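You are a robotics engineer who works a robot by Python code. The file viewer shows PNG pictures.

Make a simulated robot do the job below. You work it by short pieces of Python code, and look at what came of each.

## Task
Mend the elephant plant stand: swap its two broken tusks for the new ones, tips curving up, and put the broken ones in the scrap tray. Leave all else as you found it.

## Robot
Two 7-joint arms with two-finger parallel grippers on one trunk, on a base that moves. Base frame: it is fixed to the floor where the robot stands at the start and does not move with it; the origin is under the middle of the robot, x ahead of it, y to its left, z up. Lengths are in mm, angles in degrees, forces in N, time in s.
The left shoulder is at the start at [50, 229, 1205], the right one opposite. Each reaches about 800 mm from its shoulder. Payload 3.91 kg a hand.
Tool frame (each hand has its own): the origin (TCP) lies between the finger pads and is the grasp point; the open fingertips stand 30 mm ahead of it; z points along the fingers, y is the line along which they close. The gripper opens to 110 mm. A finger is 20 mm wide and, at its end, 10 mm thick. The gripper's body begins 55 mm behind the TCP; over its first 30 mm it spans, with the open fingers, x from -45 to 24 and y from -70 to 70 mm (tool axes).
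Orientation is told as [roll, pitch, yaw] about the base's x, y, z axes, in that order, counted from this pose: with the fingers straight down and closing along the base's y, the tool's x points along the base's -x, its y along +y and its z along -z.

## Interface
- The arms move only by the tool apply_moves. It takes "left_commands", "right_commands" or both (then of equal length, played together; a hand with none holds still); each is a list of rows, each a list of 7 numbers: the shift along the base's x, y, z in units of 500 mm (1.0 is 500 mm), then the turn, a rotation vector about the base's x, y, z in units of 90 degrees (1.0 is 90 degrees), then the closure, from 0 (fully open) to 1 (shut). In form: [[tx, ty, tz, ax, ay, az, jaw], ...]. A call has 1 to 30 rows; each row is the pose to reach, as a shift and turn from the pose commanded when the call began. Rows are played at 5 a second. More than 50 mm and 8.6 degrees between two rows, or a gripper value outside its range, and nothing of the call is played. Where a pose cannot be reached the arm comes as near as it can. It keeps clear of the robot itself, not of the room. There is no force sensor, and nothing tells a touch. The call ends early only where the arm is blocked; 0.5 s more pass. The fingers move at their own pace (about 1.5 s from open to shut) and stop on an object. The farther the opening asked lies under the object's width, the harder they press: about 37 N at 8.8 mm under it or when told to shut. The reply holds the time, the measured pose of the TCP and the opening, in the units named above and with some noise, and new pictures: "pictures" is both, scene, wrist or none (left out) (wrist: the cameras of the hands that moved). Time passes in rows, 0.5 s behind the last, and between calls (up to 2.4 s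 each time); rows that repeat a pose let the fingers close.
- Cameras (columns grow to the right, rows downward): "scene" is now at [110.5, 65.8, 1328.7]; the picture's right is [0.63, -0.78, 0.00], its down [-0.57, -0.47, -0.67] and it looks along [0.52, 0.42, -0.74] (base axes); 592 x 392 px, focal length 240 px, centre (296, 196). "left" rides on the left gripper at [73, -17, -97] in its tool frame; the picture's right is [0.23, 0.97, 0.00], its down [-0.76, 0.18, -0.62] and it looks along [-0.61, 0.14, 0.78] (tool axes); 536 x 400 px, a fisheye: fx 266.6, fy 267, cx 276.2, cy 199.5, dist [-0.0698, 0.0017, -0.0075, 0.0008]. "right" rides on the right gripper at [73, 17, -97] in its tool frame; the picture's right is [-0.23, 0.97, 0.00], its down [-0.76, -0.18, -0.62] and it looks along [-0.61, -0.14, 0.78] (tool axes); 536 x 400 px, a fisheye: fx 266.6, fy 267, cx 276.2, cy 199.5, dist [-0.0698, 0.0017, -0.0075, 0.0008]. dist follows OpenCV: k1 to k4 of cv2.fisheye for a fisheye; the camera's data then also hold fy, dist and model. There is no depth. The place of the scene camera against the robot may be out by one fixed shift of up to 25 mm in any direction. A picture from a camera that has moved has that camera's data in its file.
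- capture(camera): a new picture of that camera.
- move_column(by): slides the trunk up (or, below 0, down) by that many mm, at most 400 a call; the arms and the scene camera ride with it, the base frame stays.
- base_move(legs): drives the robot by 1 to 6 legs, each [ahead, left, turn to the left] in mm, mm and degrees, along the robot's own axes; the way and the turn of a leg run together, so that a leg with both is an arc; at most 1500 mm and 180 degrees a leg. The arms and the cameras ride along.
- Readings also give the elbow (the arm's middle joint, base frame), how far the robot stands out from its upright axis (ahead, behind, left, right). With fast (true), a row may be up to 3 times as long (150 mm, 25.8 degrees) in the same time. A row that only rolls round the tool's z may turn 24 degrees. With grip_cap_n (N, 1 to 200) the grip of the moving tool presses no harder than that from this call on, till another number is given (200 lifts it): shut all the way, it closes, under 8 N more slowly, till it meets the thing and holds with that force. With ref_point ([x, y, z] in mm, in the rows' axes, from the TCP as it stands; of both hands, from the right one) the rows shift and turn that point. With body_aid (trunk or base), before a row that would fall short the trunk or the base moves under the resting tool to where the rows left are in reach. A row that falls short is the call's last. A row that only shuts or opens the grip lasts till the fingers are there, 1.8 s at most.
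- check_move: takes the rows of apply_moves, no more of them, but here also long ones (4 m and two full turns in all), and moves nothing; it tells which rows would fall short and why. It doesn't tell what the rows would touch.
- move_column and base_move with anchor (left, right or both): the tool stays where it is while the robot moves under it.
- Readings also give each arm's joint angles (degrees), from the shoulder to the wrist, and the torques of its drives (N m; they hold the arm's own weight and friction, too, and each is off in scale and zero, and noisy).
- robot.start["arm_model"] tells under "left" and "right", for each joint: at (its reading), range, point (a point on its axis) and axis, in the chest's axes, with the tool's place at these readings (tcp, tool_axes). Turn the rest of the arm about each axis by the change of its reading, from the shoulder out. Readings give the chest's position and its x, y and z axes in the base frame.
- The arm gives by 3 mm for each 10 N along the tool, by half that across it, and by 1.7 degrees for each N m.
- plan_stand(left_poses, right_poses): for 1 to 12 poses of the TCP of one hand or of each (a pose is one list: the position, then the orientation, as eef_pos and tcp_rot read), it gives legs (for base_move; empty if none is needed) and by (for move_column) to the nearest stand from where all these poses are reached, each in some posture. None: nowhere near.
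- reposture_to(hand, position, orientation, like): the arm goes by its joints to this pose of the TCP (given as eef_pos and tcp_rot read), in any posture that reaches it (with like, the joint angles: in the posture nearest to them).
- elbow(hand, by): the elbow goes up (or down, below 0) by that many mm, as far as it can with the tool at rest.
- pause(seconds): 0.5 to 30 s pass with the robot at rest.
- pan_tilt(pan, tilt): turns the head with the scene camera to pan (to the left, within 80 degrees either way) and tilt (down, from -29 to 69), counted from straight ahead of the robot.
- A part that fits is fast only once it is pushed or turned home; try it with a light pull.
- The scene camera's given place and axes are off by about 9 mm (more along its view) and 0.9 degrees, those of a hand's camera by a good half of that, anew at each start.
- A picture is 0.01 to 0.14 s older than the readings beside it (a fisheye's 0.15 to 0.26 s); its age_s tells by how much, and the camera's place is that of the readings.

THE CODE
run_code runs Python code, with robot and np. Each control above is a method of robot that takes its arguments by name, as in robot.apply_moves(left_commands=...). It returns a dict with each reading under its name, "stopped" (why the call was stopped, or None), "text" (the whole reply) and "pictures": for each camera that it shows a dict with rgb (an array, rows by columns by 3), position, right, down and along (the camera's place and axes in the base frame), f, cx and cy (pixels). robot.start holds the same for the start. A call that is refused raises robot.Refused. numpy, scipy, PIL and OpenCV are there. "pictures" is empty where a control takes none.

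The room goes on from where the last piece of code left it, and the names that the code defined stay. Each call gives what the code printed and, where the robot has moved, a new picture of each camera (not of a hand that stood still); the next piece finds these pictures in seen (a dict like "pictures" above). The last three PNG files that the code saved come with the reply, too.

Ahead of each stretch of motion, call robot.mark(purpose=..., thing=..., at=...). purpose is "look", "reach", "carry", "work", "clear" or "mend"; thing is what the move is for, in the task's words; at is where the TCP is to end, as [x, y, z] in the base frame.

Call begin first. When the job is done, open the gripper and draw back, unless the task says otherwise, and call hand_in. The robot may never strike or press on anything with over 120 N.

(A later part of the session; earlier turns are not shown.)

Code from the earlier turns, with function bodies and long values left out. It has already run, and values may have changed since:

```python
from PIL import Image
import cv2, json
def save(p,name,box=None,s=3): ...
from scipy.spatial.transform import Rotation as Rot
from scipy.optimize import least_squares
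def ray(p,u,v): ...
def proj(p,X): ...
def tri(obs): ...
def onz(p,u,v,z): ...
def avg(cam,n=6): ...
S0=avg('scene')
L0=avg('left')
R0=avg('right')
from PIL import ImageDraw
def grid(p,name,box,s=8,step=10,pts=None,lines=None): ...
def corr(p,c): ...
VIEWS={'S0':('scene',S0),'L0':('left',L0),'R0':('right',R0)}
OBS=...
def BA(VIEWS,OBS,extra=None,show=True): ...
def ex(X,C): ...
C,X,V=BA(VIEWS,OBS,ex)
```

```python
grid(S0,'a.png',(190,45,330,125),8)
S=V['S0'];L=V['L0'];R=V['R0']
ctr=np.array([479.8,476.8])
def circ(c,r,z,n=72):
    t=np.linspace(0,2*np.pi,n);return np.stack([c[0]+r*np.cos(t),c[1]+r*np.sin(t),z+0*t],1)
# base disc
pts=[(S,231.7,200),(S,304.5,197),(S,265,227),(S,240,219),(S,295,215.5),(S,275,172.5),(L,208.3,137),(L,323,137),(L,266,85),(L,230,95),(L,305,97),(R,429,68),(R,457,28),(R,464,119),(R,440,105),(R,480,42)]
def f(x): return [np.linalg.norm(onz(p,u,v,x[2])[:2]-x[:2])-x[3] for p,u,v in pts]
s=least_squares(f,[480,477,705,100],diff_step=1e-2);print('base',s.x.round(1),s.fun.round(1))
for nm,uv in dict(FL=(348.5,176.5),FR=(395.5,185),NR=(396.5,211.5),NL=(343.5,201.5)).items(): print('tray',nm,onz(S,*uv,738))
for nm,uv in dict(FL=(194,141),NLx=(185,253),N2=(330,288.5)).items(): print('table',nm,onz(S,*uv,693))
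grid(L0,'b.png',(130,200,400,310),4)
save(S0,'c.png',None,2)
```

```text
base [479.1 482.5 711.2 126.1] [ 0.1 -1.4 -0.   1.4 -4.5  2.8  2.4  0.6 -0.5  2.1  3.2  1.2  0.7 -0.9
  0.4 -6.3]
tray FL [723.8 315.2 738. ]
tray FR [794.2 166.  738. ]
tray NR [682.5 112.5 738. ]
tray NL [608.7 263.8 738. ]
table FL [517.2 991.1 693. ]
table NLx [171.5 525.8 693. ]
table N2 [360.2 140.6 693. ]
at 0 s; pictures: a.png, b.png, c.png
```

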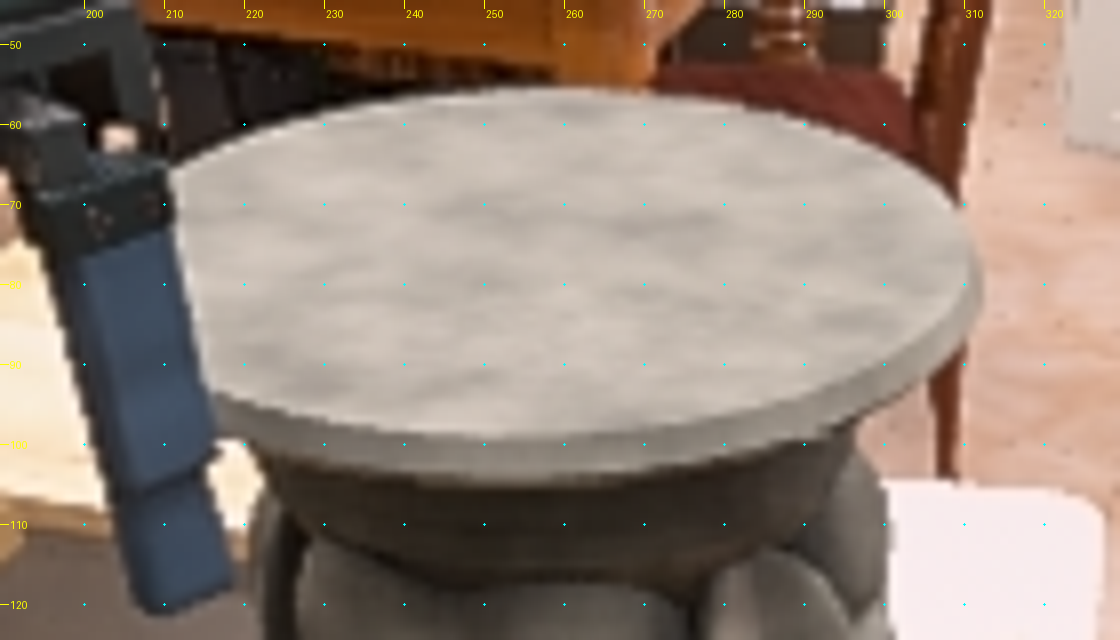

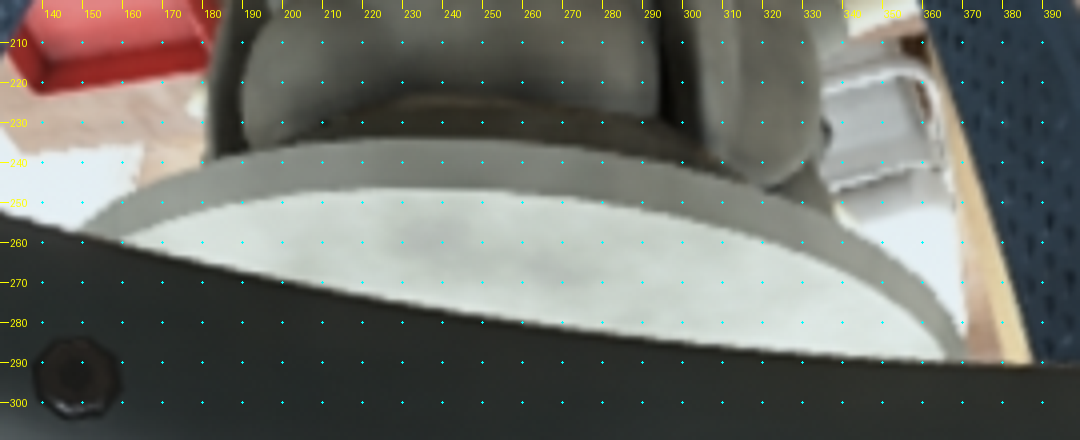

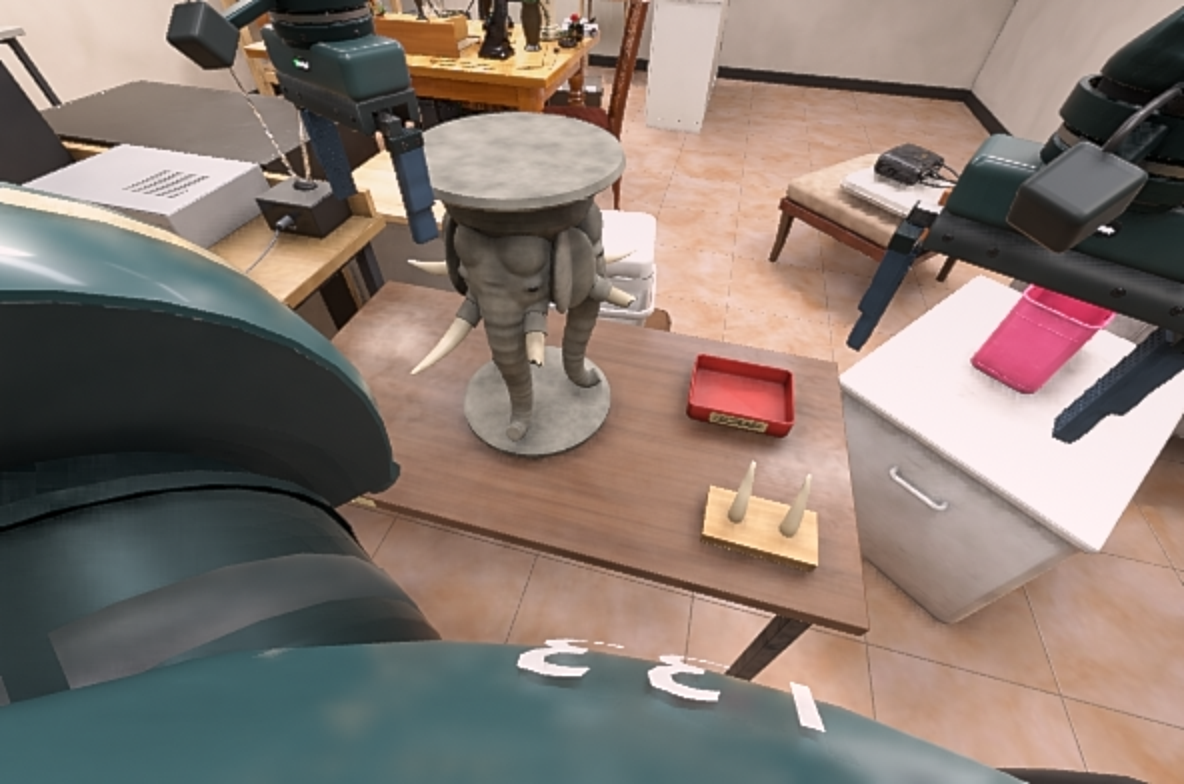

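```python
pts=[(S,211,65.3),(S,230,58.3),(S,260,55.3),(S,290,58.5),(S,310.5,76),(S,300,89.5),(S,280,96.3),(S,255,99.3),(S,230,97),(S,217,93),(L,162,260),(L,200,248),(L,240,246.5),(L,280,250.5),(L,320,261),(L,350,275),(L,364,288)]
def f(x): return [np.linalg.norm(onz(p,u,v,x[2])[:2]-x[:2])-x[3] for p,u,v in pts]
s=least_squares(f,[480,477,1110,120],diff_step=1e-2);print('top',s.x.round(1),s.fun.round(1))
AM=robot.start['arm_model']
def fk(h,q,full=False):
    m=AM[h];R=np.eye(3);t=np.zeros(3);pts=[];axs=[]
    for i in range(7):
        a=np.array(m['axis'][i]);a=a/np.linalg.norm(a);p=np.array(m['point'][i])
        pts.append(R@p+t);axs.append(R@a)
        Ri=Rot.from_rotvec(a*np.radians(q[i]-m['at'][i])).as_matrix()
        t=R@(p-Ri@p)+t;R=R@Ri
    P=R@np.array(m['tcp'])+t;Rt=R@np.array(m['tool_axes']).T
    return (P,Rt,np.array(pts),np.array(axs)) if full else (P,Rt)
def ik(h,P,Rt,q0,it=60,center=0.0):
    q=np.array(q0,float);rg=np.array(AM[h]['range']);mid=rg.mean(1);hw=(rg[:,1]-rg[:,0])/2
    for _ in range(it):
        p,R,pts,axs=fk(h,q,True)
        e=np.concatenate([(P-p)/200,Rot.from_matrix(Rt@R.T).as_rotvec()])
        J=np.concatenate([np.cross(axs,p-pts)/200,axs],1).T
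        Jp=J.T@np.linalg.inv(J@J.T+1e-3*np.eye(6))
        dq=Jp@e
        if center: 
            g=-((q-mid)/hw)**5; dq+=(np.eye(7)-np.linalg.pinv(J)@J)@g*center
        dq=np.degrees(dq);dq*=min(1,15/max(np.abs(dq).max(),1e-9))
        q=np.clip(q+dq,rg[:,0],rg[:,1])
        if not center and np.linalg.norm(e)<1e-4:break
    p,R=fk(h,q)
    return q,np.linalg.norm(P-p),np.degrees(Rot.from_matrix(Rt@R.T).magnitude())
R00=np.array([[-1,0,0],[0,1,0],[0,0,-1.]])
def rpy2R(r): return Rot.from_euler('xyz',r,degrees=True).as_matrix()@R00
def R2rpy(R): return Rot.from_matrix(R@R00.T).as_euler('xyz',degrees=True)
def dirv(az,el): az,el=np.radians([az,el]);return np.array([np.cos(az)*np.cos(el),np.sin(az)*np.cos(el),np.sin(el)])
def toolR(a,c,th,side=1):
    th=np.radians(th); z=-a*np.cos(th)+c*np.sin(th); x=side*(a*np.sin(th)+c*np.cos(th))
    return np.array([x,np.cross(z,x),z]).T
aA,cA=dirv(221.3,-30),dirv(221.3,60); aB,cB=dirv(305.7,-30),dirv(305.7,60)
aH,cH=np.array([0,0,1.]),dirv(24,0)
TH=-35
def poses(th,side=1):
    out={}
    for nm,m,a,c,ds in [('A',X['Amouth'],aA,cA,(30,100)),('B',X['Bmouth'],aB,cB,(30,100)),('T1',X['T1base'],aH,cH,(35,130)),('T2',X['T2base'],aH,cH,(35,130))]:
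        for d in ds: out[nm+str(d)]=(m+a*d+c*8,toolR(a,c,th,side))
    return out
def chestT(b): 
    return np.array([b[0],b[1],b[3]]),Rot.from_euler('z',b[2],degrees=True).as_matrix()
def margin(h,q):
    rg=np.array(AM[h]['range']);return np.minimum(q-rg[:,0],rg[:,1]-q).min()
rng=np.random.default_rng(0)
def best(h,P,Rt,b,n=6):
    o,Rc=chestT(b);res=[]
    for i in range(n):
        q0=np.array([40,30,-30,80,0,0,0])+rng.uniform(-1,1,7)*[30,20,40,20,120,80,120]
        q,ep,er=ik(h,Rc.T@(P-o),Rc.T@Rt,q0,50,0.3)
        q,ep,er=ik(h,Rc.T@(P-o),Rc.T@Rt,q,20)
        if ep<1 and er<.5: res.append((margin(h,q),q))
    res.sort(key=lambda r:-r[0]);return res
fT,lT=dirv(24.5,0)[:2],dirv(114.5,0)[:2];oT=np.array([470,-94.])
for (ff,ll,hd,z) in [(-350,350,24.5,1100),(-330,330,24.5,1050),(-350,277,35,1080)]:
    xy=oT+ff*fT+ll*lT;b=(xy[0],xy[1],hd,z);print('base',np.round(b))
    for nm,(P,Rt) in poses(TH).items():
        r=best('right',P,Rt,b,4);print('  ',nm,[(round(m),q.round().astype(int).tolist()) for m,q in r[:3]])
```

```text
top [ 482.8  478.1 1119.8  120.2] [ 3.7  2.9 -1.3 -0.2 -3.7  1.4  2.5  4.1  2.9  1.3 -1.7 -0.9 -1.7 -2.4
 -3.5 -2.6 -0.9]
base [   6.   79.   24. 1100.]
   A30 [(28, [44, 5, -78, 106, -34, -75, -109]), (18, [22, -5, -58, 106, 136, 60, 50])]
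   A100 [(30, [30, 7, -78, 113, -46, -75, -112]), (30, [29, 7, -77, 113, -46, -74, -113]), (30, [28, 7, -77, 113, -47, -73, -113])]
   B30 []
   B100 []
   T135 [(19, [77, 23, -105, 60, -69, 96, 36]), (15, [72, 24, -94, 60, 103, -100, -143])]
   T1130 [(15, [90, 27, -109, 69, -60, 100, 40]), (10, [84, 28, -98, 69, 112, -105, -137])]
   T235 [(18, [78, 31, -105, 61, -71, 97, 29]), (18, [78, 31, -105, 61, -71, 97, 29])]
   T2130 [(14, [91, 35, -110, 71, -63, 101, 34])]
base [  33.   69.   24. 1050.]
   A30 []
   A100 [(24, [33, 1, -79, 117, -43, -83, -119]), (23, [31, 0, -77, 117, -44, -81, -121]), (2, [108, -18, -126, 117, -162, 103, 137])]
   B30 [(31, [73, 8, -67, 38, -31, 75, -90]), (23, [64, 0, -28, 38, 110, -85, 98]), (17, [92, 6, -130, 38, -146, -76, 70])]
   B100 [(25, [70, 8, -54, 27, -42, 87, -94]), (22, [65, 3, -24, 27, 108, -93, 90]), (16, [86, 7, -130, 27, -148, -85, 69])]
   T135 [(20, [84, 26, -107, 72, -64, 95, 44]), (20, [84, 26, -106, 72, -64, 95, 44])]
   T1130 [(15, [97, 28, -110, 77, -54, 100, 47]), (9, [90, 29, -98, 77, 118, -106, -130]), (9, [90, 29, -98, 77, 118, -106, -130])]
   T235 [(13, [79, 36, -97, 74, 107, -102, -141])]
   T2130 [(13, [99, 37, -111, 80, -57, 102, 41]), (13, [99, 37, -111, 80, -57, 102, 41])]
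base [  37.   13.   35. 1080.]
   A30 [(24, [49, 1, -77, 102, -33, -85, -107]), (23, [44, 0, -73, 102, -36, -83, -111])]
   A100 [(24, [33, 1, -77, 108, -47, -85, -112]), (23, [30, 0, -74, 108, -49, -82, -115]), (16, [13, -7, -61, 108, 121, 67, 54])]
   B30 [(37, [64, 14, -50, 42, -47, 72, -87]), (30, [59, 7, -26, 42, 109, -80, 98]), (29, [58, 6, -24, 42, 107, -80, 98])]
   B100 [(34, [67, 20, -66, 36, -28, 77, -98]), (34, [66, 19, -63, 36, -31, 77, -97]), (34, [64, 18, -54, 36, -40, 79, -95])]
   T135 [(23, [79, 32, -103, 73, -67, 92, 49]), (23, [78, 32, -102, 73, -67, 92, 49]), (18, [72, 33, -92, 73, 106, -97, -129])]
   T1130 [(19, [92, 35, -106, 80, -58, 96, 53]), (18, [91, 36, -104, 80, -59, 97, 54])]
   T235 [(22, [78, 42, -102, 77, -69, 93, 44]), (22, [78, 42, -102, 77, -69, 93, 44]), (22, [78, 42, -102, 77, -69, 93, 44])]
   T2130 [(16, [93, 45, -107, 85, -61, 99, 48]), (12, [86, 46, -97, 85, 115, -103, -130]), (12, [86, 46, -97, 85, 115, -103, -130])]
at 0 s; pictures: none, as the robot has not moved
```

```python
ctr=np.array([480,478.,0])
def onplane(p,u,v,P,n):
    o,d=ray(p,u,v);return o+d*((P-o)@n)/(d@n)
hd2=dirv(323.5,0);n2=dirv(53.5,0)
for uv in [(300,120),(301.5,128),(302,136),(299.7,151),(297.5,160),(294,168),(291.5,178),(282.3,160),(280.5,175)]:
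    Q=onplane(S,*uv,ctr,n2);print('head2 profile',uv,'r',round((Q-ctr)@hd2),'z',round(Q[2]))
hd1=dirv(203.5,0);n1=dirv(113.5,0)
for uv in [(241,160),(243,168),(246,178),(262,165),(263.5,180),(253,193),(265.5,193)]:
    Q=onplane(S,*uv,ctr+hd1*75,hd1);print('head1 S',uv,'lat',round((Q-ctr)@n1),'z',round(Q[2]))
for uv in [(485,54),(497,54),(475,65),(490,73),(500,76)]:
    Q=onplane(R,*uv,ctr,n1);print('head1 R',uv,'r',round((Q-ctr)@hd1),'z',round(Q[2]))
def tf(P): return np.round([(P[:2]-oT)@fT,(P[:2]-oT)@lT,P[2]])
print('leg foot',onz(R,268,58,0),tf(onz(R,268,58,0)), tf(onz(R,264,70,0)))
print('leg S',tf(onz(S,368,336,0)),tf(onz(S,368,336,300)),tf(onz(S,398,312,500)))
print('desk',tri([(S,192,110),(L,446,243)]),tf(tri([(S,192,110),(L,446,243)])[0]))
print('cab',tri([(S,420,189),(R,339,229)]),tri([(S,549,276),(R,206,229)]))
# tusk widths
for (p,a,b,Pt) in [(L,(269,141),(286.7,143),X['Gmouth']),(L,(264,141),(289,144),X['Gmouth']),(L,(198.5,158),(212.5,151),X['Amouth']),(S,(262.5,167),(272,167),X['Amouth'])]:
    o,d1=ray(p,*a);o,d2=ray(p,*b);print('width',np.linalg.norm(d1-d2)*np.linalg.norm(Pt-o))
```

```text
head2 profile (300, 120) r 101 z 995
head2 profile (301.5, 128) r 106 z 970
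head2 profile (302, 136) r 108 z 944
head2 profile (299.7, 151) r 103 z 893
head2 profile (297.5, 160) r 96 z 860
head2 profile (294, 168) r 86 z 830
head2 profile (291.5, 178) r 77 z 788
head2 profile (282.3, 160) r 49 z 868
head2 profile (280.5, 175) r 41 z 809
head1 S (241, 160) lat 37 z 926
head1 S (243, 168) lat 36 z 898
head1 S (246, 178) lat 32 z 862
head1 S (262, 165) lat -22 z 923
head1 S (263.5, 180) lat -21 z 869
head1 S (253, 193) lat 18 z 805
head1 S (265.5, 193) lat -23 z 817
head1 R (485, 54) r 92 z 836
head1 R (497, 54) r 106 z 884
head1 R (475, 65) r 48 z 776
head1 R (490, 73) r 45 z 832
head1 R (500, 76) r 52 z 870
leg foot [488.8 -39.3   0. ] [40. 42.  0.] [ 76. -10.   0.]
leg S [110.   8.   0.] [ 24.  71. 300.] [ 63.  23. 500.]
desk (array([ 620.8, 1106.9,  774.1]), [14.1, 14.1]) [ 635. 1030.  774.]
cab (array([1087.3,  105.7,  529.7]), [0.5, 0.5]) (array([1017.8, -430.2,  474.8]), [1.3, 1.3])
width 21.94329325743839
width 31.019992324135742
width 20.429853443282465
width 23.03354667942864
at 0 s; pictures: none, as the robot has not moved
```

```python
def show(r):
    print({k:v for k,v in r.items() if k in('stopped','time_s','left_eef_pos','left_tcp_rot','right_eef_pos','right_tcp_rot','right_grip_width','right_joint angles','right_joint torques','right_elbow','robot x, y, heading','chest position','stands out','head pan, tilt','trunk travel left (down, up)')})
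robot.mark(purpose='reach',thing='broken tusk on the right head',at=[583,308,905])
r=robot.base_move(legs=[[38,10,35]]);show(r)
if not r['stopped']:
    r=robot.move_column(by=-125);show(r)
    r=robot.pan_tilt(pan=-5,tilt=38);show(r)
```

```text
{'stopped': None, 'time_s': 2.2, 'left_eef_pos': [14.5, 566.2, 1147.7], 'left_tcp_rot': [0.0, 0.0, 34.8], 'right_eef_pos': [365.0, 270.4, 1140.9], 'right_tcp_rot': [0.0, 0.0, 34.6], 'right_grip_width': 110.0, 'right_joint angles': [98.8, 10.7, -77.7, 90.2, -81.0, 103.7, -98.4], 'right_joint torques': [12.65, 0.29, 6.17, -1.15, -0.18, -0.38, -0.04], 'right_elbow': [476.7, 3.6, 1258.1], 'trunk travel left (down, up)': [-425.0, 78.0], 'robot x, y, heading': [29.8, 22.8, 34.8], 'stands out': [461.0, 295.0, 587.0, 327.0], 'chest position': [31.6, 20.1, 1205.4], 'head pan, tilt': [39.0, 47.7]}
{'stopped': None, 'time_s': 4.2, 'left_eef_pos': [15.0, 567.8, 1023.7], 'left_tcp_rot': [0.0, 0.1, 34.8], 'right_eef_pos': [363.4, 271.6, 1017.1], 'right_tcp_rot': [0.0, 0.0, 34.6], 'right_grip_width': 110.0, 'right_joint angles': [98.8, 10.7, -77.7, 90.2, -81.0, 103.7, -98.4], 'right_joint torques': [12.54, 0.07, 5.81, -0.6, -0.3, -0.31, 0.03], 'right_elbow': [474.8, 0.9, 1131.9], 'trunk travel left (down, up)': [-300.0, 203.0], 'robot x, y, heading': [29.8, 22.9, 34.8], 'stands out': [461.0, 295.0, 587.0, 327.0], 'chest position': [31.6, 21.0, 1080.8], 'head pan, tilt': [39.0, 47.7]}
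{'stopped': None, 'time_s': 5.8, 'left_eef_pos': [15.4, 568.0, 1022.4], 'left_tcp_rot': [0.0, 0.1, 34.8], 'right_eef_pos': [364.6, 271.6, 1014.8], 'right_tcp_rot': [0.0, 0.0, 34.6], 'right_grip_width': 110.0, 'right_joint angles': [98.8, 10.8, -77.7, 90.3, -81.0, 103.7, -98.4], 'right_joint torques': [12.84, 0.96, 5.73, -1.18, -0.16, -0.24, -0.03], 'right_elbow': [474.8, 0.9, 1131.9], 'trunk travel left (down, up)': [-300.0, 203.0], 'robot x, y, heading': [29.8, 23.0, 34.8], 'stands out': [461.0, 295.0, 587.0, 327.0], 'chest position': [31.6, 21.1, 1080.8], 'head pan, tilt': [-4.9, 38.1]}
at 6 s; pictures: scene, right, left
```

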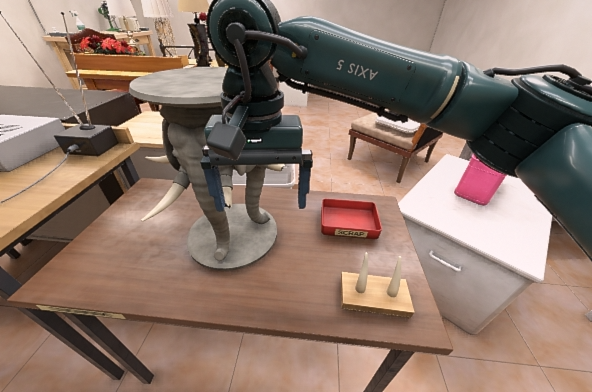

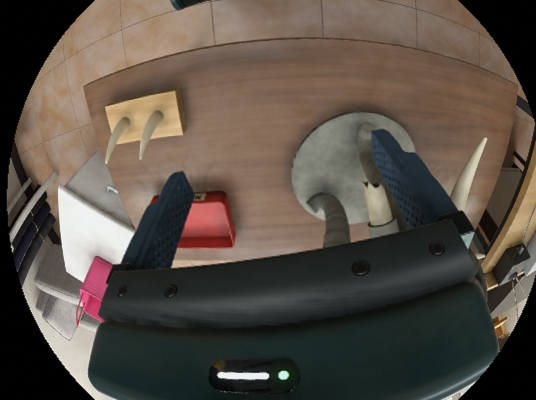

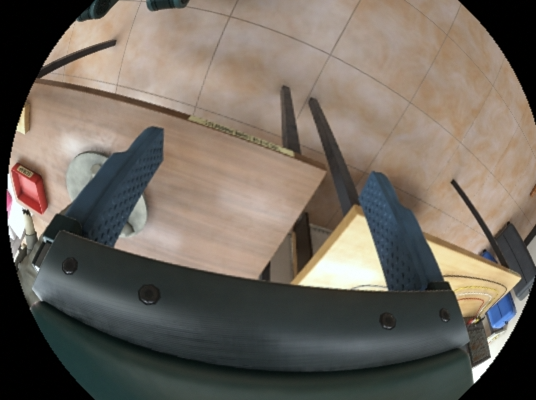

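```python
S1=avg('scene',8);L1=avg('left',8);R1=avg('right',8)
im=Image.fromarray(L1['rgb']).crop((175,85,315,185)).resize((1260,900),Image.LANCZOS).rotate(180+19,Image.BICUBIC).crop((0,300,1260,600))
im2=Image.fromarray(S1['rgb']).crop((20,290,140,330)).resize((1200,400),Image.LANCZOS)
o=Image.new('RGB',(1260,700));o.paste(im,(0,0));o.paste(im2,(0,300));o.save('a.png')
grid(R1,'b.png',(285,105,500,250),6)
grid(R1,'c.png',(75,70,245,255),6)
```

```text
scene [0. 0. 0.]
left [0. 0. 0.]
right [0. 0. 0.]
at 6 s; pictures: a.png, b.png, c.png
```

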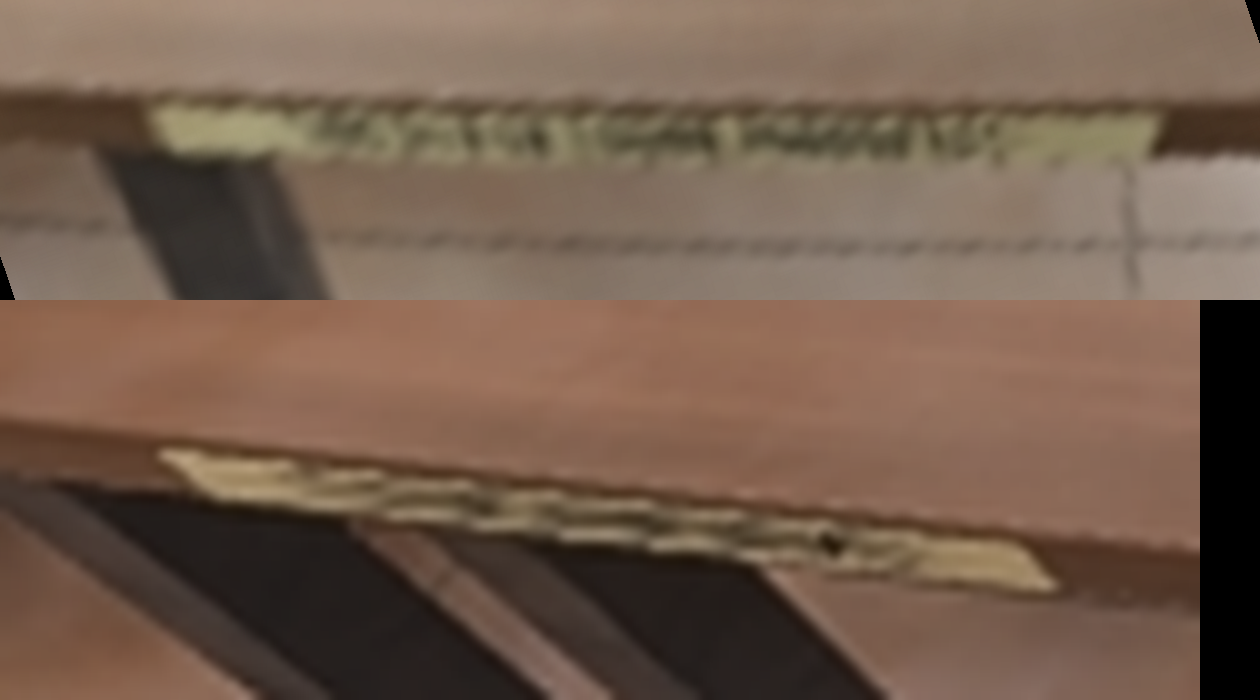

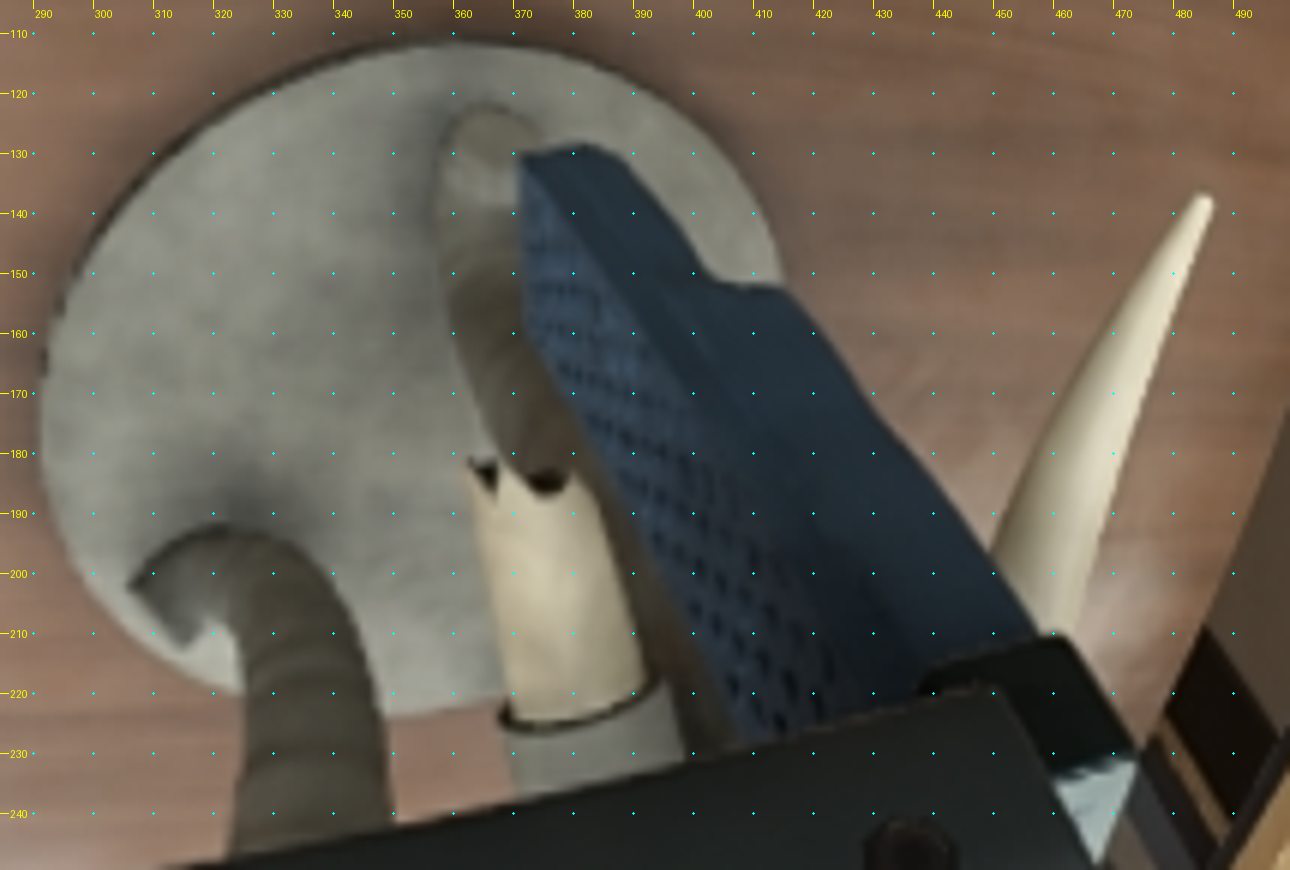

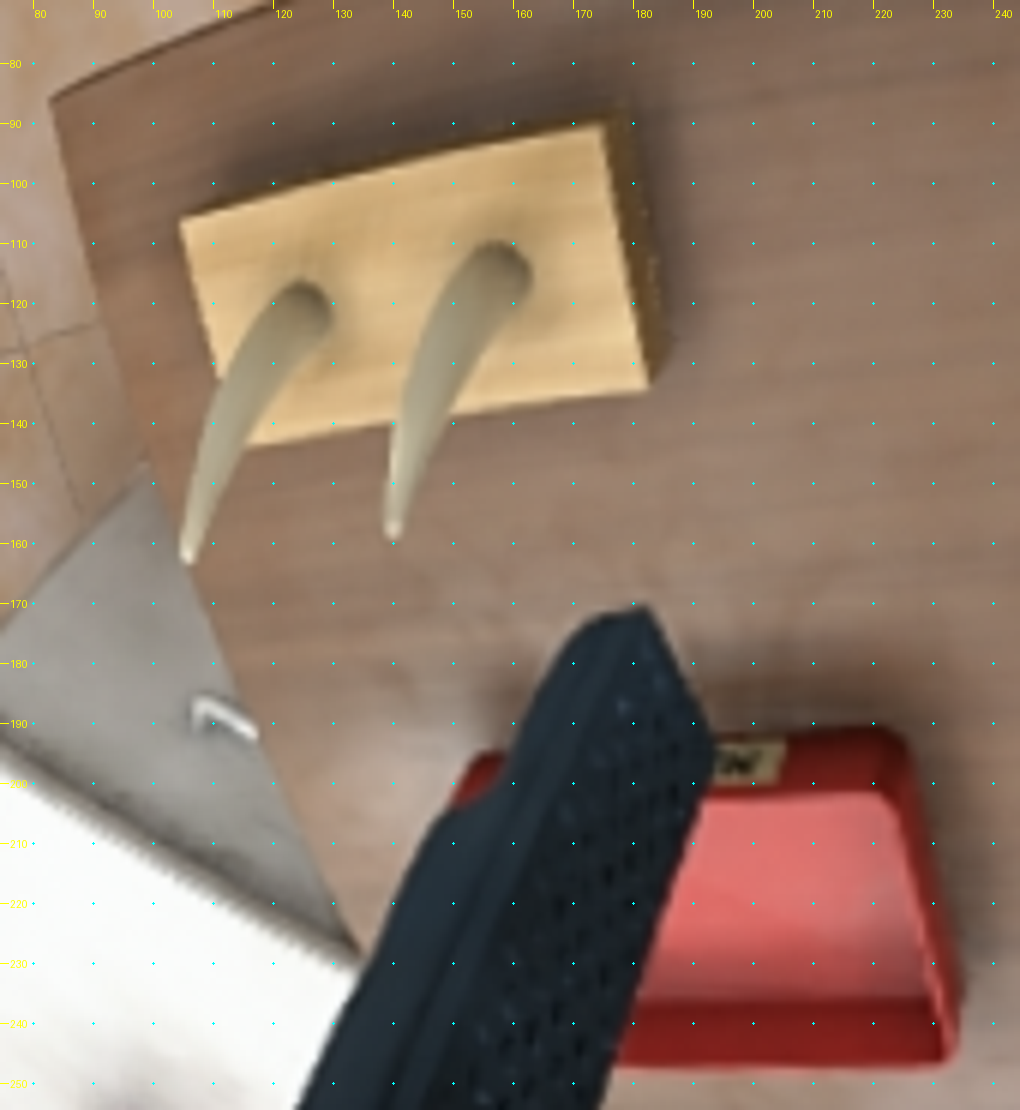

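```python
def rect(p,O,ex_,ey_,w,h,s=5):
    U,Vv=np.meshgrid(np.arange(w*s)/s,np.arange(h*s)/s)
    Q=O+U[...,None]*ex_+Vv[...,None]*ey_
    uv=proj(p,Q).astype(np.float32)
    return cv2.remap(p['rgb'],uv[...,0],uv[...,1],cv2.INTER_LANCZOS4)
l3=np.array([*lT,0]);f3=np.array([*fT,0])
ims=[]
for p,c,uv in [(L1,'left',(297,154)),(S1,'scene',(35,305))]:
    q=corr(p,C[c]);O=onz(q,*uv,695)+l3*10+np.array([0,0,8])
    a=rect(q,O,-l3,np.array([0,0,-1.]),240,40).astype(float).mean(2)
    a=np.clip((a-np.percentile(a,5))/(np.percentile(a,98)-np.percentile(a,5)),0,1)*255;ims.append(a)
Image.fromarray(np.vstack(ims).astype(np.uint8)).save('a.png')
grid(S1,'b.png',(310,185,460,360),6)
grid(S1,'c.png',(130,140,300,275),7)
```

```text
at 6 s; pictures: a.png, b.png, c.png
```

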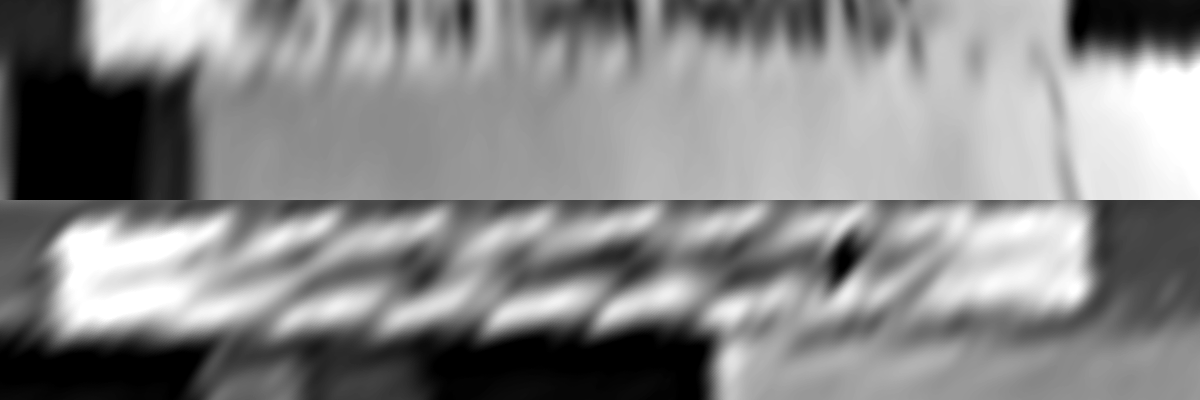

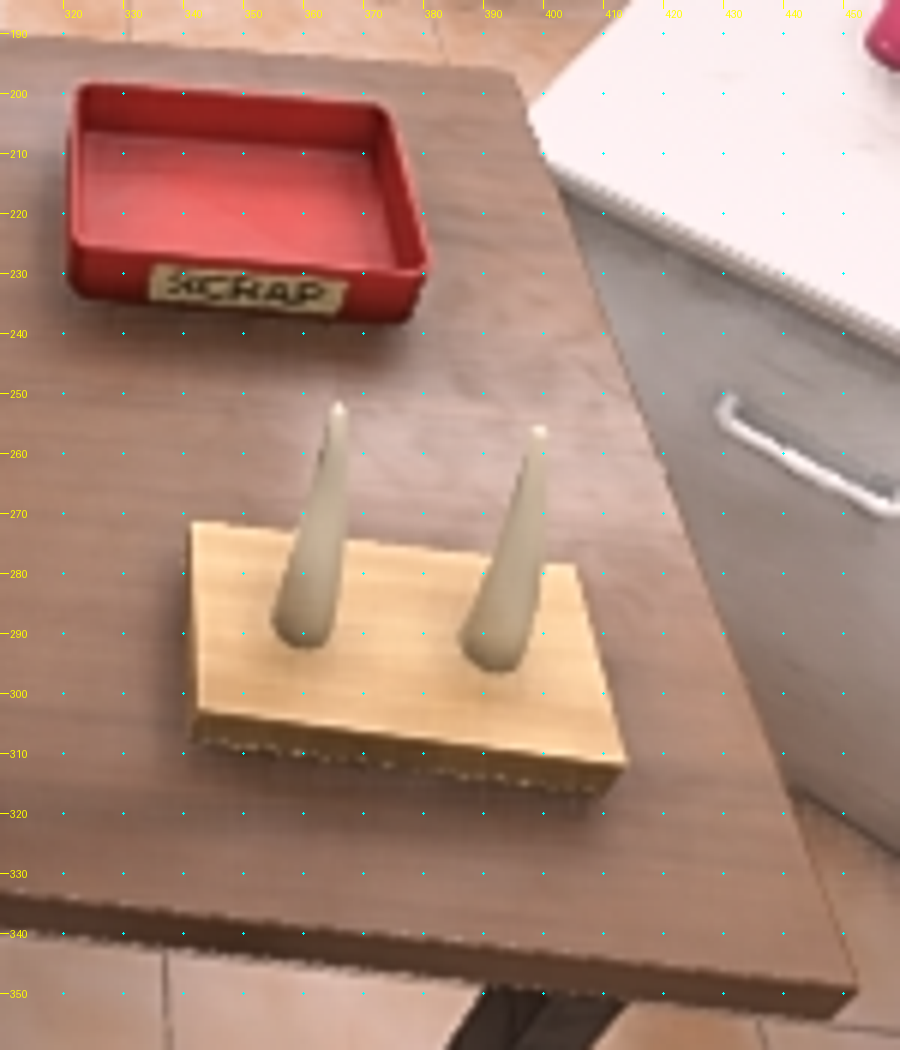

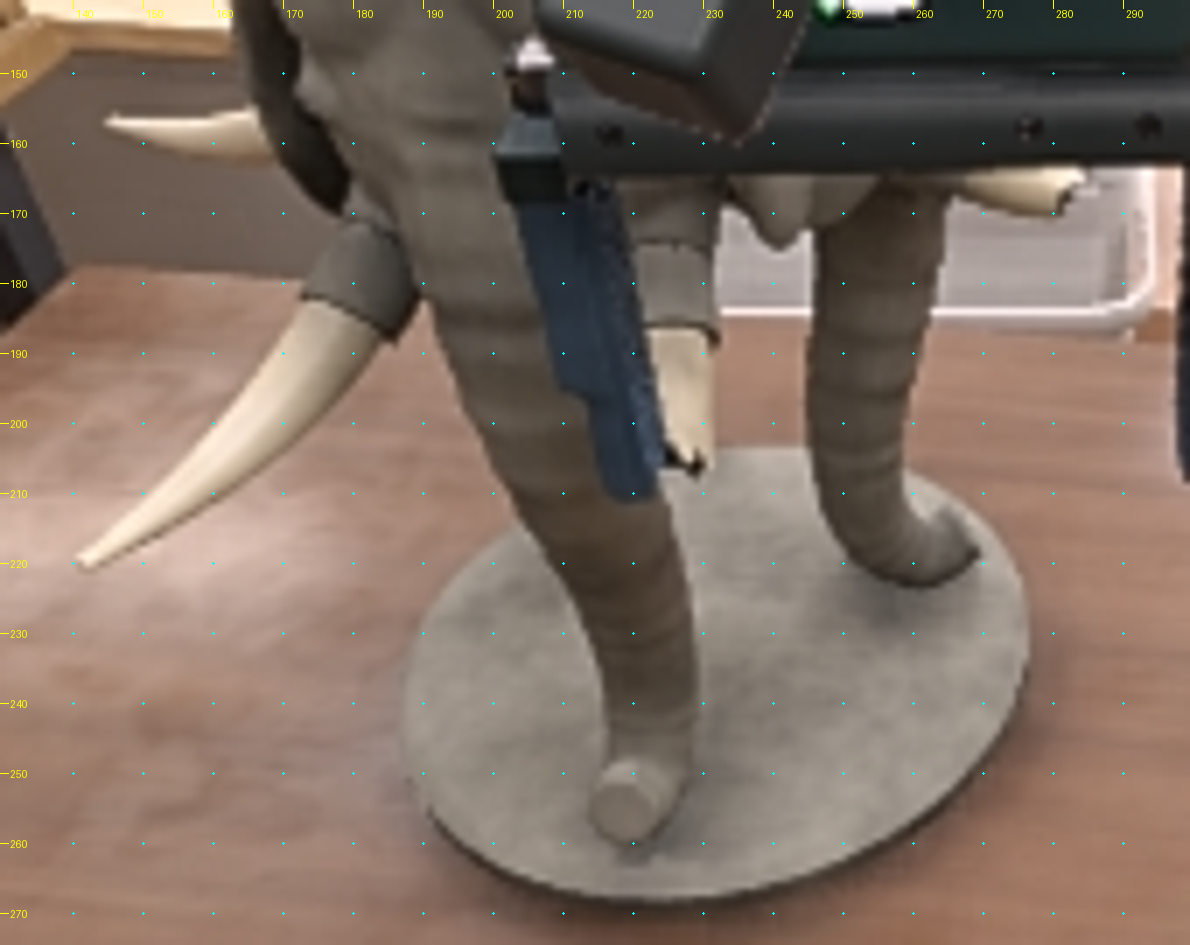

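```python
VIEWS.update({'S1':('scene',S1),'R1':('right',R1)})
def add(view,d):
    for n,uv in d.items(): OBS.setdefault(n,{})[view]=uv
add('S1',dict(c1=(342.3,302.3),c2=(413.8,311.5),c3=(405.3,278.5),c4=(341.2,271.2),T1tip=(365.8,252.3),T2tip=(399.3,256.2),T1base=(360,288),T2base=(391.7,292),tabNR=(452,349),tabFR=(395,196.5),Gtip=(141.3,220),Gmouth=(178.5,184.5),trunk=(218.5,255),Bend=(281.5,166.5)))
add('R1',dict(c1=(175,90),c2=(104.3,106),c4=(182.7,134.3),T1tip=(140,158.3),T2tip=(105.7,162.3),T1base=(157,115.3),T2base=(124.7,121.3),tabNR=(82.5,86),Gtip=(485.3,138),Amouth=(381,220.5),Aend=(372,184),trunk=(366.5,126.5)))
def BA(VIEWS,OBS,extra=None,show=True,only=None):
    names=[n for n in OBS if len(OBS[n])>1]; cams=['scene','left','right'];vs=list(VIEWS)
    X0=[tri([(VIEWS[v][1],*uv) for v,uv in OBS[n].items()])[0] for n in names]
    sig={'scene':[14,14,16,.6,.6,.6],'left':[3,3,4,.35,.35,.35],'right':[3,3,4,.35,.35,.35]}
    n0=18+6*len(vs)
    def un(x):
        C={c:x[6*i:6*i+6] for i,c in enumerate(cams)}
        D={v:x[18+6*i:24+6*i] for i,v in enumerate(vs)}
        X={n:x[n0+3*i:n0+3+3*i] for i,n in enumerate(names)}
        V={k:corr(p,C[c]+D[k]) for k,(c,p) in VIEWS.items()}
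        return C,D,X,V
    def f(x):
        C,D,X,V=un(x)
        r=[C[c]/np.array(sig[c]) for c in cams]+[D[v]/np.array([.7,.7,.7,.1,.1,.1]) for v in vs]
        for n in names:
            for v,uv in OBS[n].items(): r.append((proj(V[v],X[n])-np.array(uv))/0.6)
        if extra: r.append(np.array(extra(X,C)))
        return np.concatenate(r)
    s=least_squares(f,np.concatenate([np.zeros(n0)]+X0),loss='soft_l1',f_scale=2)
    C,D,X,V=un(s.x)
    cov=np.linalg.inv(s.jac.T@s.jac); sd=np.sqrt(np.diag(cov))
    if show:
        for i,c in enumerate(cams): print(c,C[c].round(2),sd[6*i:6*i+6].round(2))
        for i,n in enumerate(names):
            if only is None or n in only: print(n,X[n].round(1),sd[n0+3*i:n0+3+3*i].round(1),{v:(proj(V[v],X[n])-np.array(uv)).round(1).tolist() for v,uv in OBS[n].items()})
    return C,X,V
C,X,V=BA(VIEWS,OBS,ex)
```

```text
scene [ 2.2   5.82 -9.15  0.32  0.2  -1.2 ] [3.14 3.51 3.07 0.27 0.28 0.22]
left [ 1.55  1.77  7.56 -0.    0.29 -0.1 ] [2.57 2.36 3.81 0.25 0.27 0.23]
right [ 0.92  0.17 -5.02 -0.31 -0.07  0.39] [1.92 2.15 3.65 0.24 0.21 0.21]
c1 [437.7 129.8 723.7] [3.4 2.3 5.5] {'S0': [0.0, -0.2], 'R0': [0.0, -0.2], 'L0': [-0.0, 0.4], 'S1': [-0.3, 0.1], 'R1': [-0.2, -0.2]}
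c2 [497.   -9.  723.7] [3.8 2.7 5.6] {'S0': [0.0, -0.0], 'R0': [0.5, -0.1], 'L0': [-0.1, -0.2], 'S1': [0.3, 0.3], 'R1': [-0.1, 0.3]}
c3 [571.4  22.3 723.6] [4.3 2.8 5.6] {'S0': [-0.2, -0.4], 'R0': [-0.2, -0.1], 'L0': [-0.2, -0.2], 'S1': [0.1, -0.1]}
c4 [512.2 161.  723.7] [3.9 2.5 5.6] {'S0': [-0.1, -0.4], 'R0': [-0.3, 0.1], 'L0': [0.5, -0.7], 'S1': [0.3, -0.4], 'R1': [-0.1, -0.1]}
T1tip [518.8 120.2 813.6] [3.8 2.4 5.1] {'S0': [-0.0, -0.1], 'R0': [0.0, 0.2], 'L0': [0.3, -0.4], 'S1': [0.1, -0.4], 'R1': [-0.2, -0.2]}
T2tip [546.   55.5 813.3] [4.  2.6 5.2] {'S0': [0.2, 0.1], 'R0': [0.2, 0.0], 'L0': [0.3, -0.5], 'S1': [0.1, -0.3], 'R1': [-0.1, -0.0]}
T1base [490.4 107.4 723.7] [3.7 2.4 5.6] {'S0': [-0.2, 0.7], 'R0': [0.1, 0.0], 'L0': [0.0, 0.4], 'S1': [-0.2, 0.2], 'R1': [-0.1, 0.2]}
T2base [517.6  42.8 723.7] [3.9 2.6 5.6] {'S0': [-0.3, 0.7], 'R0': [-0.1, 0.2], 'L0': [0.0, 0.5], 'S1': [-0.3, 0.3], 'R1': [-0.1, 0.2]}
tabNR [474.3 -92.1 697.3] [4.  3.2 6.5] {'S0': [-0.1, -1.4], 'R0': [-0.4, 0.2], 'L0': [-0.5, 0.5], 'S1': [0.1, 0.5], 'R1': [0.6, -0.5]}
tabFR [927.1 117.  697.3] [8.9 3.8 6.6] {'S0': [-0.0, 0.0], 'R0': [-0.2, -0.1], 'S1': [-0.1, -0.3]}
trayFR [795.6 167.3 738.9] [6.8 3.3 6.6] {'S0': [-0.0, 0.1], 'R0': [0.0, 0.0], 'L0': [-0.0, 0.1]}
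Amouth [409.  395.7 946. ] [3.2 2.6 4.2] {'S0': [0.1, 1.0], 'L0': [0.2, 0.6], 'R0': [0.1, -0.4], 'R1': [-0.0, -0.1]}
Aend [384.5 372.8 930.9] [3.  2.5 4.3] {'S0': [-0.1, 0.4], 'L0': [-0.0, -0.3], 'R0': [0.2, 0.2], 'R1': [-0.0, 0.2]}
Bmouth [536.1 381.5 946.2] [4.  3.3 4.3] {'S0': [-0.5, -0.1], 'R0': [-0.5, 0.1]}
Bend [559.3 361.3 929. ] [4.9 4.  5.3] {'S0': [0.2, -0.1], 'R0': [0.1, -0.0], 'S1': [-0.1, 0.2]}
Gmouth [371.1 481.9 945.2] [3.1 3.1 4.3] {'S0': [-0.5, -0.5], 'L0': [-0.3, -0.0], 'S1': [-0.1, -0.1]}
Gtip [280.2 472.8 927.1] [2.7 3.  4.4] {'S0': [0.5, 0.1], 'L0': [0.2, 0.1], 'S1': [-0.0, -0.3], 'R1': [0.0, -0.4]}
trunk [385.4 437.1 738.8] [3.4 3.2 5.9] {'S0': [0.7, 0.7], 'L0': [-0.1, -0.3], 'R0': [0.3, 0.1], 'S1': [0.3, 0.3], 'R1': [0.6, 0.5]}
G2tip [676.7 436.4 926.4] [5.7 4.5 4.8] {'S0': [0.4, -0.6], 'R0': [0.0, -0.4]}
at 6 s; pictures: none, as the robot has not moved
```

```python
from scipy.interpolate import CubicSpline, PchipInterpolator
from scipy.spatial.transform import Slerp, RotationSpline
last=robot.capture(camera='scene')
def meas(r=None,h='right'):
    r=r or last; return np.array(r[h+'_eef_pos'],float),rpy2R(r[h+'_tcp_rot'])
CMD={'P':meas()[0],'R':meas()[1],'j':0.0}
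def jaw(w): return float(np.clip(1-w/110,0,1))
def path(wps,v=38,w=6.5,start=None,ease=True,nmin=1):
    """wps: list of (P,R,jaw); smooth curve through them, sampled in rows"""
    s0=start or (CMD['P'],CMD['R'],CMD['j'])
    W=[s0]+list(wps)
    Ps=np.array([x[0] for x in W],float);Rs=Rot.from_matrix([x[1] for x in W]);js=np.array([x[2] for x in W],float)
    d=np.maximum(np.linalg.norm(np.diff(Ps,axis=0),axis=1)/v,np.degrees((Rs[1:]*Rs[:-1].inv()).magnitude())/w)+1e-3
    t=np.concatenate([[0],np.cumsum(d)])
    fP=CubicSpline(t,Ps,bc_type='natural') if len(W)>2 else (lambda u:Ps[0]+np.outer(u/t[-1],Ps[1]-Ps[0]))
    fR=Slerp(t,Rs)
    u=np.linspace(0,t[-1],600);PP=fP(u);RR=fR(u)
    ds=np.maximum(np.linalg.norm(np.diff(PP,axis=0),axis=1)/v,np.degrees((RR[1:]*RR[:-1].inv()).magnitude())/w)+1e-9
    s=np.concatenate([[0],np.cumsum(ds)])
    n=max(nmin,int(np.ceil(s[-1]+(1.5 if ease and s[-1]>2.5 else 0))))
    k=np.ones(n)
    if ease and n>=5: k[0]=.5;k[-1]=.35;k[-2]=.7
    ss=np.cumsum(k)/k.sum()*s[-1];uu=np.clip(np.interp(ss,s,u),0,t[-1])
    return [(p,R,float(j)) for p,R,j in zip(fP(uu),fR(uu).as_matrix(),np.interp(uu,t,js))]
def torows(ps,base=None):
    P0,R0_=base or (CMD['P'],CMD['R'])
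    return [[*((p-P0)/500),*(Rot.from_matrix(R@R0_.T).as_rotvec()/(np.pi/2)),float(np.clip(j,0,1))] for p,R,j in ps]
def play(ps,**kw):
    global last
    for i in range(0,len(ps),30):
        ch=ps[i:i+30]
        last=robot.apply_moves(right_commands=[[float(x) for x in r] for r in torows(ch)],**kw)
        CMD.update(P=np.array(ch[-1][0]),R=np.array(ch[-1][1]),j=ch[-1][2])
        P,R=meas();print('t',last['time_s'],'P',P,'err',(P-CMD['P']).round(1),'rot err',np.degrees(Rot.from_matrix(R@CMD['R'].T).as_rotvec()).round(2),'w',last['right_grip_width'],'q',last['right_joint angles'],'tau',last['right_joint torques'],'chest',last['chest position'])
        if last['stopped']: print('STOPPED',last['text']);break
    return last
def check(ps):
    idx=np.unique(np.linspace(0,len(ps)-1,min(30,len(ps))).round().astype(int))
    r=robot.check_move(right_commands=[[float(x) for x in r] for r in torows([ps[i] for i in idx])]);print(r['text'][:900])
def handpts(w):
    h=w/2;pts=[]
    for sy in(-1,1):
        for x in(-10,10):
            pts+=[[x,sy*h,30],[x,sy*(h+10),30],[x,sy*(h+18),-5],[x,sy*(h+20),-50]]
        for x in(-45,24):
            for z in(-55,-85,-120): pts.append([x,sy*70,z])
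    for x in(-45,24):pts.append([x,0,-55])
    for dx in(-22,25):
        for dy in(-22,22):
            for dz in(-35,5):pts.append([73+dx,17+dy,-97+dz])
    for x,y in((45,0),(-45,0),(0,45),(0,-45)):pts+=[[x,y,-150],[x,y,-235]]
    return np.array(pts,float)
def seg(Q,a,b):
    t=np.clip((Q-a)@(b-a)/((b-a)@(b-a)),0,1);return np.linalg.norm(Q-(a+t[:,None]*(b-a)),axis=1)
def clear(ps):
    out={}
    for i,(p,R,j) in enumerate(ps):
        Q=p+handpts(110*(1-j))@R.T;r=np.linalg.norm(Q[:,:2]-ctr[:2],axis=1)
        d=dict(stand=np.maximum(r-np.where(Q[:,2]>960,122,108),Q[:,2]-1122).min(),table=Q[:,2].min()-700,
          A=seg(Q,X['Amouth'],X['Amouth']+aA*80+cA*25).min()-10,G=seg(Q,X['Gmouth'],X['Gtip']).min()-10,G2=seg(Q,X['G2tip']+[-90,-20,20],X['G2tip']).min()-10,
          T1=seg(Q,X['T1base'],X['T1tip']).min()-10,T2=seg(Q,X['T2base'],X['T2tip']).min()-10,B=seg(Q,X['Bmouth'],X['Bmouth']+aB*80+cB*25).min()-10)
        for k,v in d.items():
            if k not in out or v<out[k][0]: out[k]=(round(float(v)),i)
    print(len(ps),'rows',out)
ctr=np.array([483,480.,0])
TH=-35
RB=toolR(aB,cB,TH)
PB=X['Bmouth']+aB*35+cB*10
preB=PB-RB[:,2]*95+np.array([0,0,-15])
Rm=Slerp([0,1],Rot.from_matrix([CMD['R'],RB]))
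ps=path([(np.array([480,235,975.]),Rm(.5).as_matrix(),jaw(80)),(preB,RB,jaw(48))])
print(preB,CMD);clear(ps);check(ps)
```

```text
Traceback (most recent call last):
  File "code12", line 7, in <module>
    CMD={'P':meas()[0],'R':meas()[1],'j':0.0}
             ~~~~^^
  File "code12", line 6, in meas
    r=r or last; return np.array(r[h+'_eef_pos'],float),rpy2R(r[h+'_tcp_rot'])
                                 ~^^^^^^^^^^^^^^
KeyError: 'right_eef_pos'
at 6 s; pictures: none, as the robot has not moved
```

```python
print(last.keys())
last=r
CMD={'P':np.array([364.2,271.5,1016.0]),'R':meas()[1],'j':0.0}
def jaw(w): return float(np.clip(1-w/110,0,1))
def path(wps,v=38,w=6.5,start=None,ease=True,nmin=1):
    s0=start or (CMD['P'],CMD['R'],CMD['j'])
    W=[s0]+list(wps)
    Ps=np.array([x[0] for x in W],float);Rs=Rot.from_matrix([x[1] for x in W]);js=np.array([x[2] for x in W],float)
    d=np.maximum(np.linalg.norm(np.diff(Ps,axis=0),axis=1)/v,np.degrees((Rs[1:]*Rs[:-1].inv()).magnitude())/w)+1e-3
    t=np.concatenate([[0],np.cumsum(d)])
    fP=PchipInterpolator(t,Ps) if len(W)>2 else (lambda u:Ps[0]+np.outer(u/t[-1],Ps[1]-Ps[0]))
    fR=Slerp(t,Rs)
    u=np.linspace(0,t[-1],600);PP=fP(u);RR=fR(u)
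    ds=np.maximum(np.linalg.norm(np.diff(PP,axis=0),axis=1)/v,np.degrees((RR[1:]*RR[:-1].inv()).magnitude())/w)+1e-9
    s=np.concatenate([[0],np.cumsum(ds)])
    n=max(nmin,int(np.ceil(s[-1]+(1.5 if ease and s[-1]>2.5 else 0))))
    k=np.ones(n)
    if ease and n>=5: k[0]=.5;k[-1]=.35;k[-2]=.7
    ss=np.cumsum(k)/k.sum()*s[-1];uu=np.clip(np.interp(ss,s,u),0,t[-1])
    return [(p,R,float(j)) for p,R,j in zip(fP(uu),fR(uu).as_matrix(),np.interp(uu,t,js))]
def torows(ps,base=None):
    P0,R0_=base or (CMD['P'],CMD['R'])
    return [[*((p-P0)/500),*(Rot.from_matrix(R@R0_.T).as_rotvec()/(np.pi/2)),float(np.clip(j,0,1))] for p,R,j in ps]
def play(ps,**kw):
    global last
    for i in range(0,len(ps),30):
        ch=ps[i:i+30]
        last=robot.apply_moves(right_commands=[[float(x) for x in r] for r in torows(ch)],**kw)
        CMD.update(P=np.array(ch[-1][0]),R=np.array(ch[-1][1]),j=ch[-1][2])
        P,R=meas();print('t',last['time_s'],'P',P,'err',(P-CMD['P']).round(1),'rot err',np.degrees(Rot.from_matrix(R@CMD['R'].T).as_rotvec()).round(2),'w',last['right_grip_width'],'q',last['right_joint angles'],'tau',last['right_joint torques'],'chest',last['chest position'])
        if last['stopped']: print('STOPPED',last['text']);break
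    return last
def check(ps):
    idx=np.unique(np.linspace(0,len(ps)-1,min(30,len(ps))).round().astype(int))
    r=robot.check_move(right_commands=[[float(x) for x in r] for r in torows([ps[i] for i in idx])]);print(r['text'][:900])
def handpts(w):
    h=w/2;pts=[]
    for sy in(-1,1):
        for x in(-10,10):
            pts+=[[x,sy*h,30],[x,sy*(h+10),30],[x,sy*(h+18),-5],[x,sy*(h+20),-50]]
        for x in(-45,24):
            for z in(-55,-85,-120): pts.append([x,sy*70,z])
    for x in(-45,24):pts.append([x,0,-55])
    for dx in(-22,25):
        for dy in(-22,22):
            for dz in(-35,5):pts.append([73+dx,17+dy,-97+dz])
    for x,y in((45,0),(-45,0),(0,45),(0,-45)):pts+=[[x,y,-150],[x,y,-235]]
    return np.array(pts,float)
def seg(Q,a,b):
    t=np.clip((Q-a)@(b-a)/((b-a)@(b-a)),0,1);return np.linalg.norm(Q-(a+t[:,None]*(b-a)),axis=1)
def clear(ps):
    out={}
    for i,(p,R,j) in enumerate(ps):
        Q=p+handpts(110*(1-j))@R.T;r=np.linalg.norm(Q[:,:2]-ctr[:2],axis=1)
        d=dict(stand=np.maximum(r-np.where(Q[:,2]>960,122,108),Q[:,2]-1122).min(),table=Q[:,2].min()-700,
          A=seg(Q,X['Amouth'],X['Amouth']+aA*80+cA*25).min()-10,G=seg(Q,X['Gmouth'],X['Gtip']).min()-10,G2=seg(Q,X['G2tip']+[-90,-20,20],X['G2tip']).min()-10,
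          T1=seg(Q,X['T1base'],X['T1tip']).min()-10,T2=seg(Q,X['T2base'],X['T2tip']).min()-10,B=seg(Q,X['Bmouth'],X['Bmouth']+aB*80+cB*25).min()-10)
        for k,v in d.items():
            if k not in out or v<out[k][0]: out[k]=(round(float(v)),i)
    print(len(ps),'rows',out)
ctr=np.array([483,480.,0])
TH=-35
RB=toolR(aB,cB,TH)
PB=X['Bmouth']+aB*35+cB*10
preB=PB-RB[:,2]*85+np.array([0,0,-20])
Rm=Slerp([0,1],Rot.from_matrix([CMD['R'],RB]))
ps=path([(np.array([490,235,975.]),Rm(.5).as_matrix(),jaw(80)),(preB,RB,jaw(48))])
print(preB,CMD);clear(ps);check(ps)
```

```text
dict_keys(['stopped', 'text', 'taken', 'pictures'])
[606.14770545 284.02077927 924.79914804] {'P': array([ 364.2,  271.5, 1016. ]), 'R': array([[-0.82313637, -0.56784375,  0.        ],
       [-0.56784375,  0.82313637,  0.        ],
       [ 0.        ,  0.        , -1.        ]]), 'j': 0.0}
20 rows {'stand': (36, 2), 'table': (185, 19), 'A': (50, 0), 'G': (149, 0), 'G2': (83, 19), 'T1': (106, 16), 'T2': (129, 19), 'B': (-2, 16)}
every row is in reach
at 6 s; pictures: scene
```

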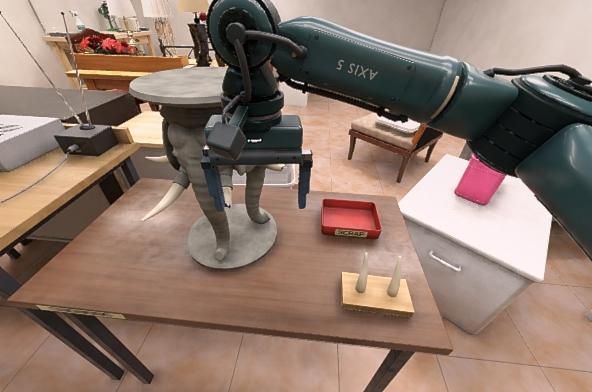

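```python
robot.mark(purpose='reach',thing='broken tusk on the right head',at=PB.round().tolist())
play(ps)
R2=avg('right');S2=avg('scene')
grid(R2,'a.png',(150,20,420,260),4,pts=None)
q=corr(R2,C['right']);print(proj(q,X['Bmouth']),proj(q,X['Bend']))
```

```text
t 10.1 P [606.6 284.6 924.5] err [ 0.5  0.6 -0.3] rot err [ 0.3  -0.07  0.11] w 47.3 q [66.9, 20.4, -54.8, 33.5, -38.1, 83.0, -93.9] tau [16.29, 0.92, 3.17, 3.1, 0.82, -0.14, -0.02] chest [32.9, 20.7, 1080.9]
right [0. 0. 0.]
scene [0. 0. 0.]
[266.94259359  77.42453146] [281.38754644 107.04523969]
at 10 s; pictures: scene, right, a.png
```

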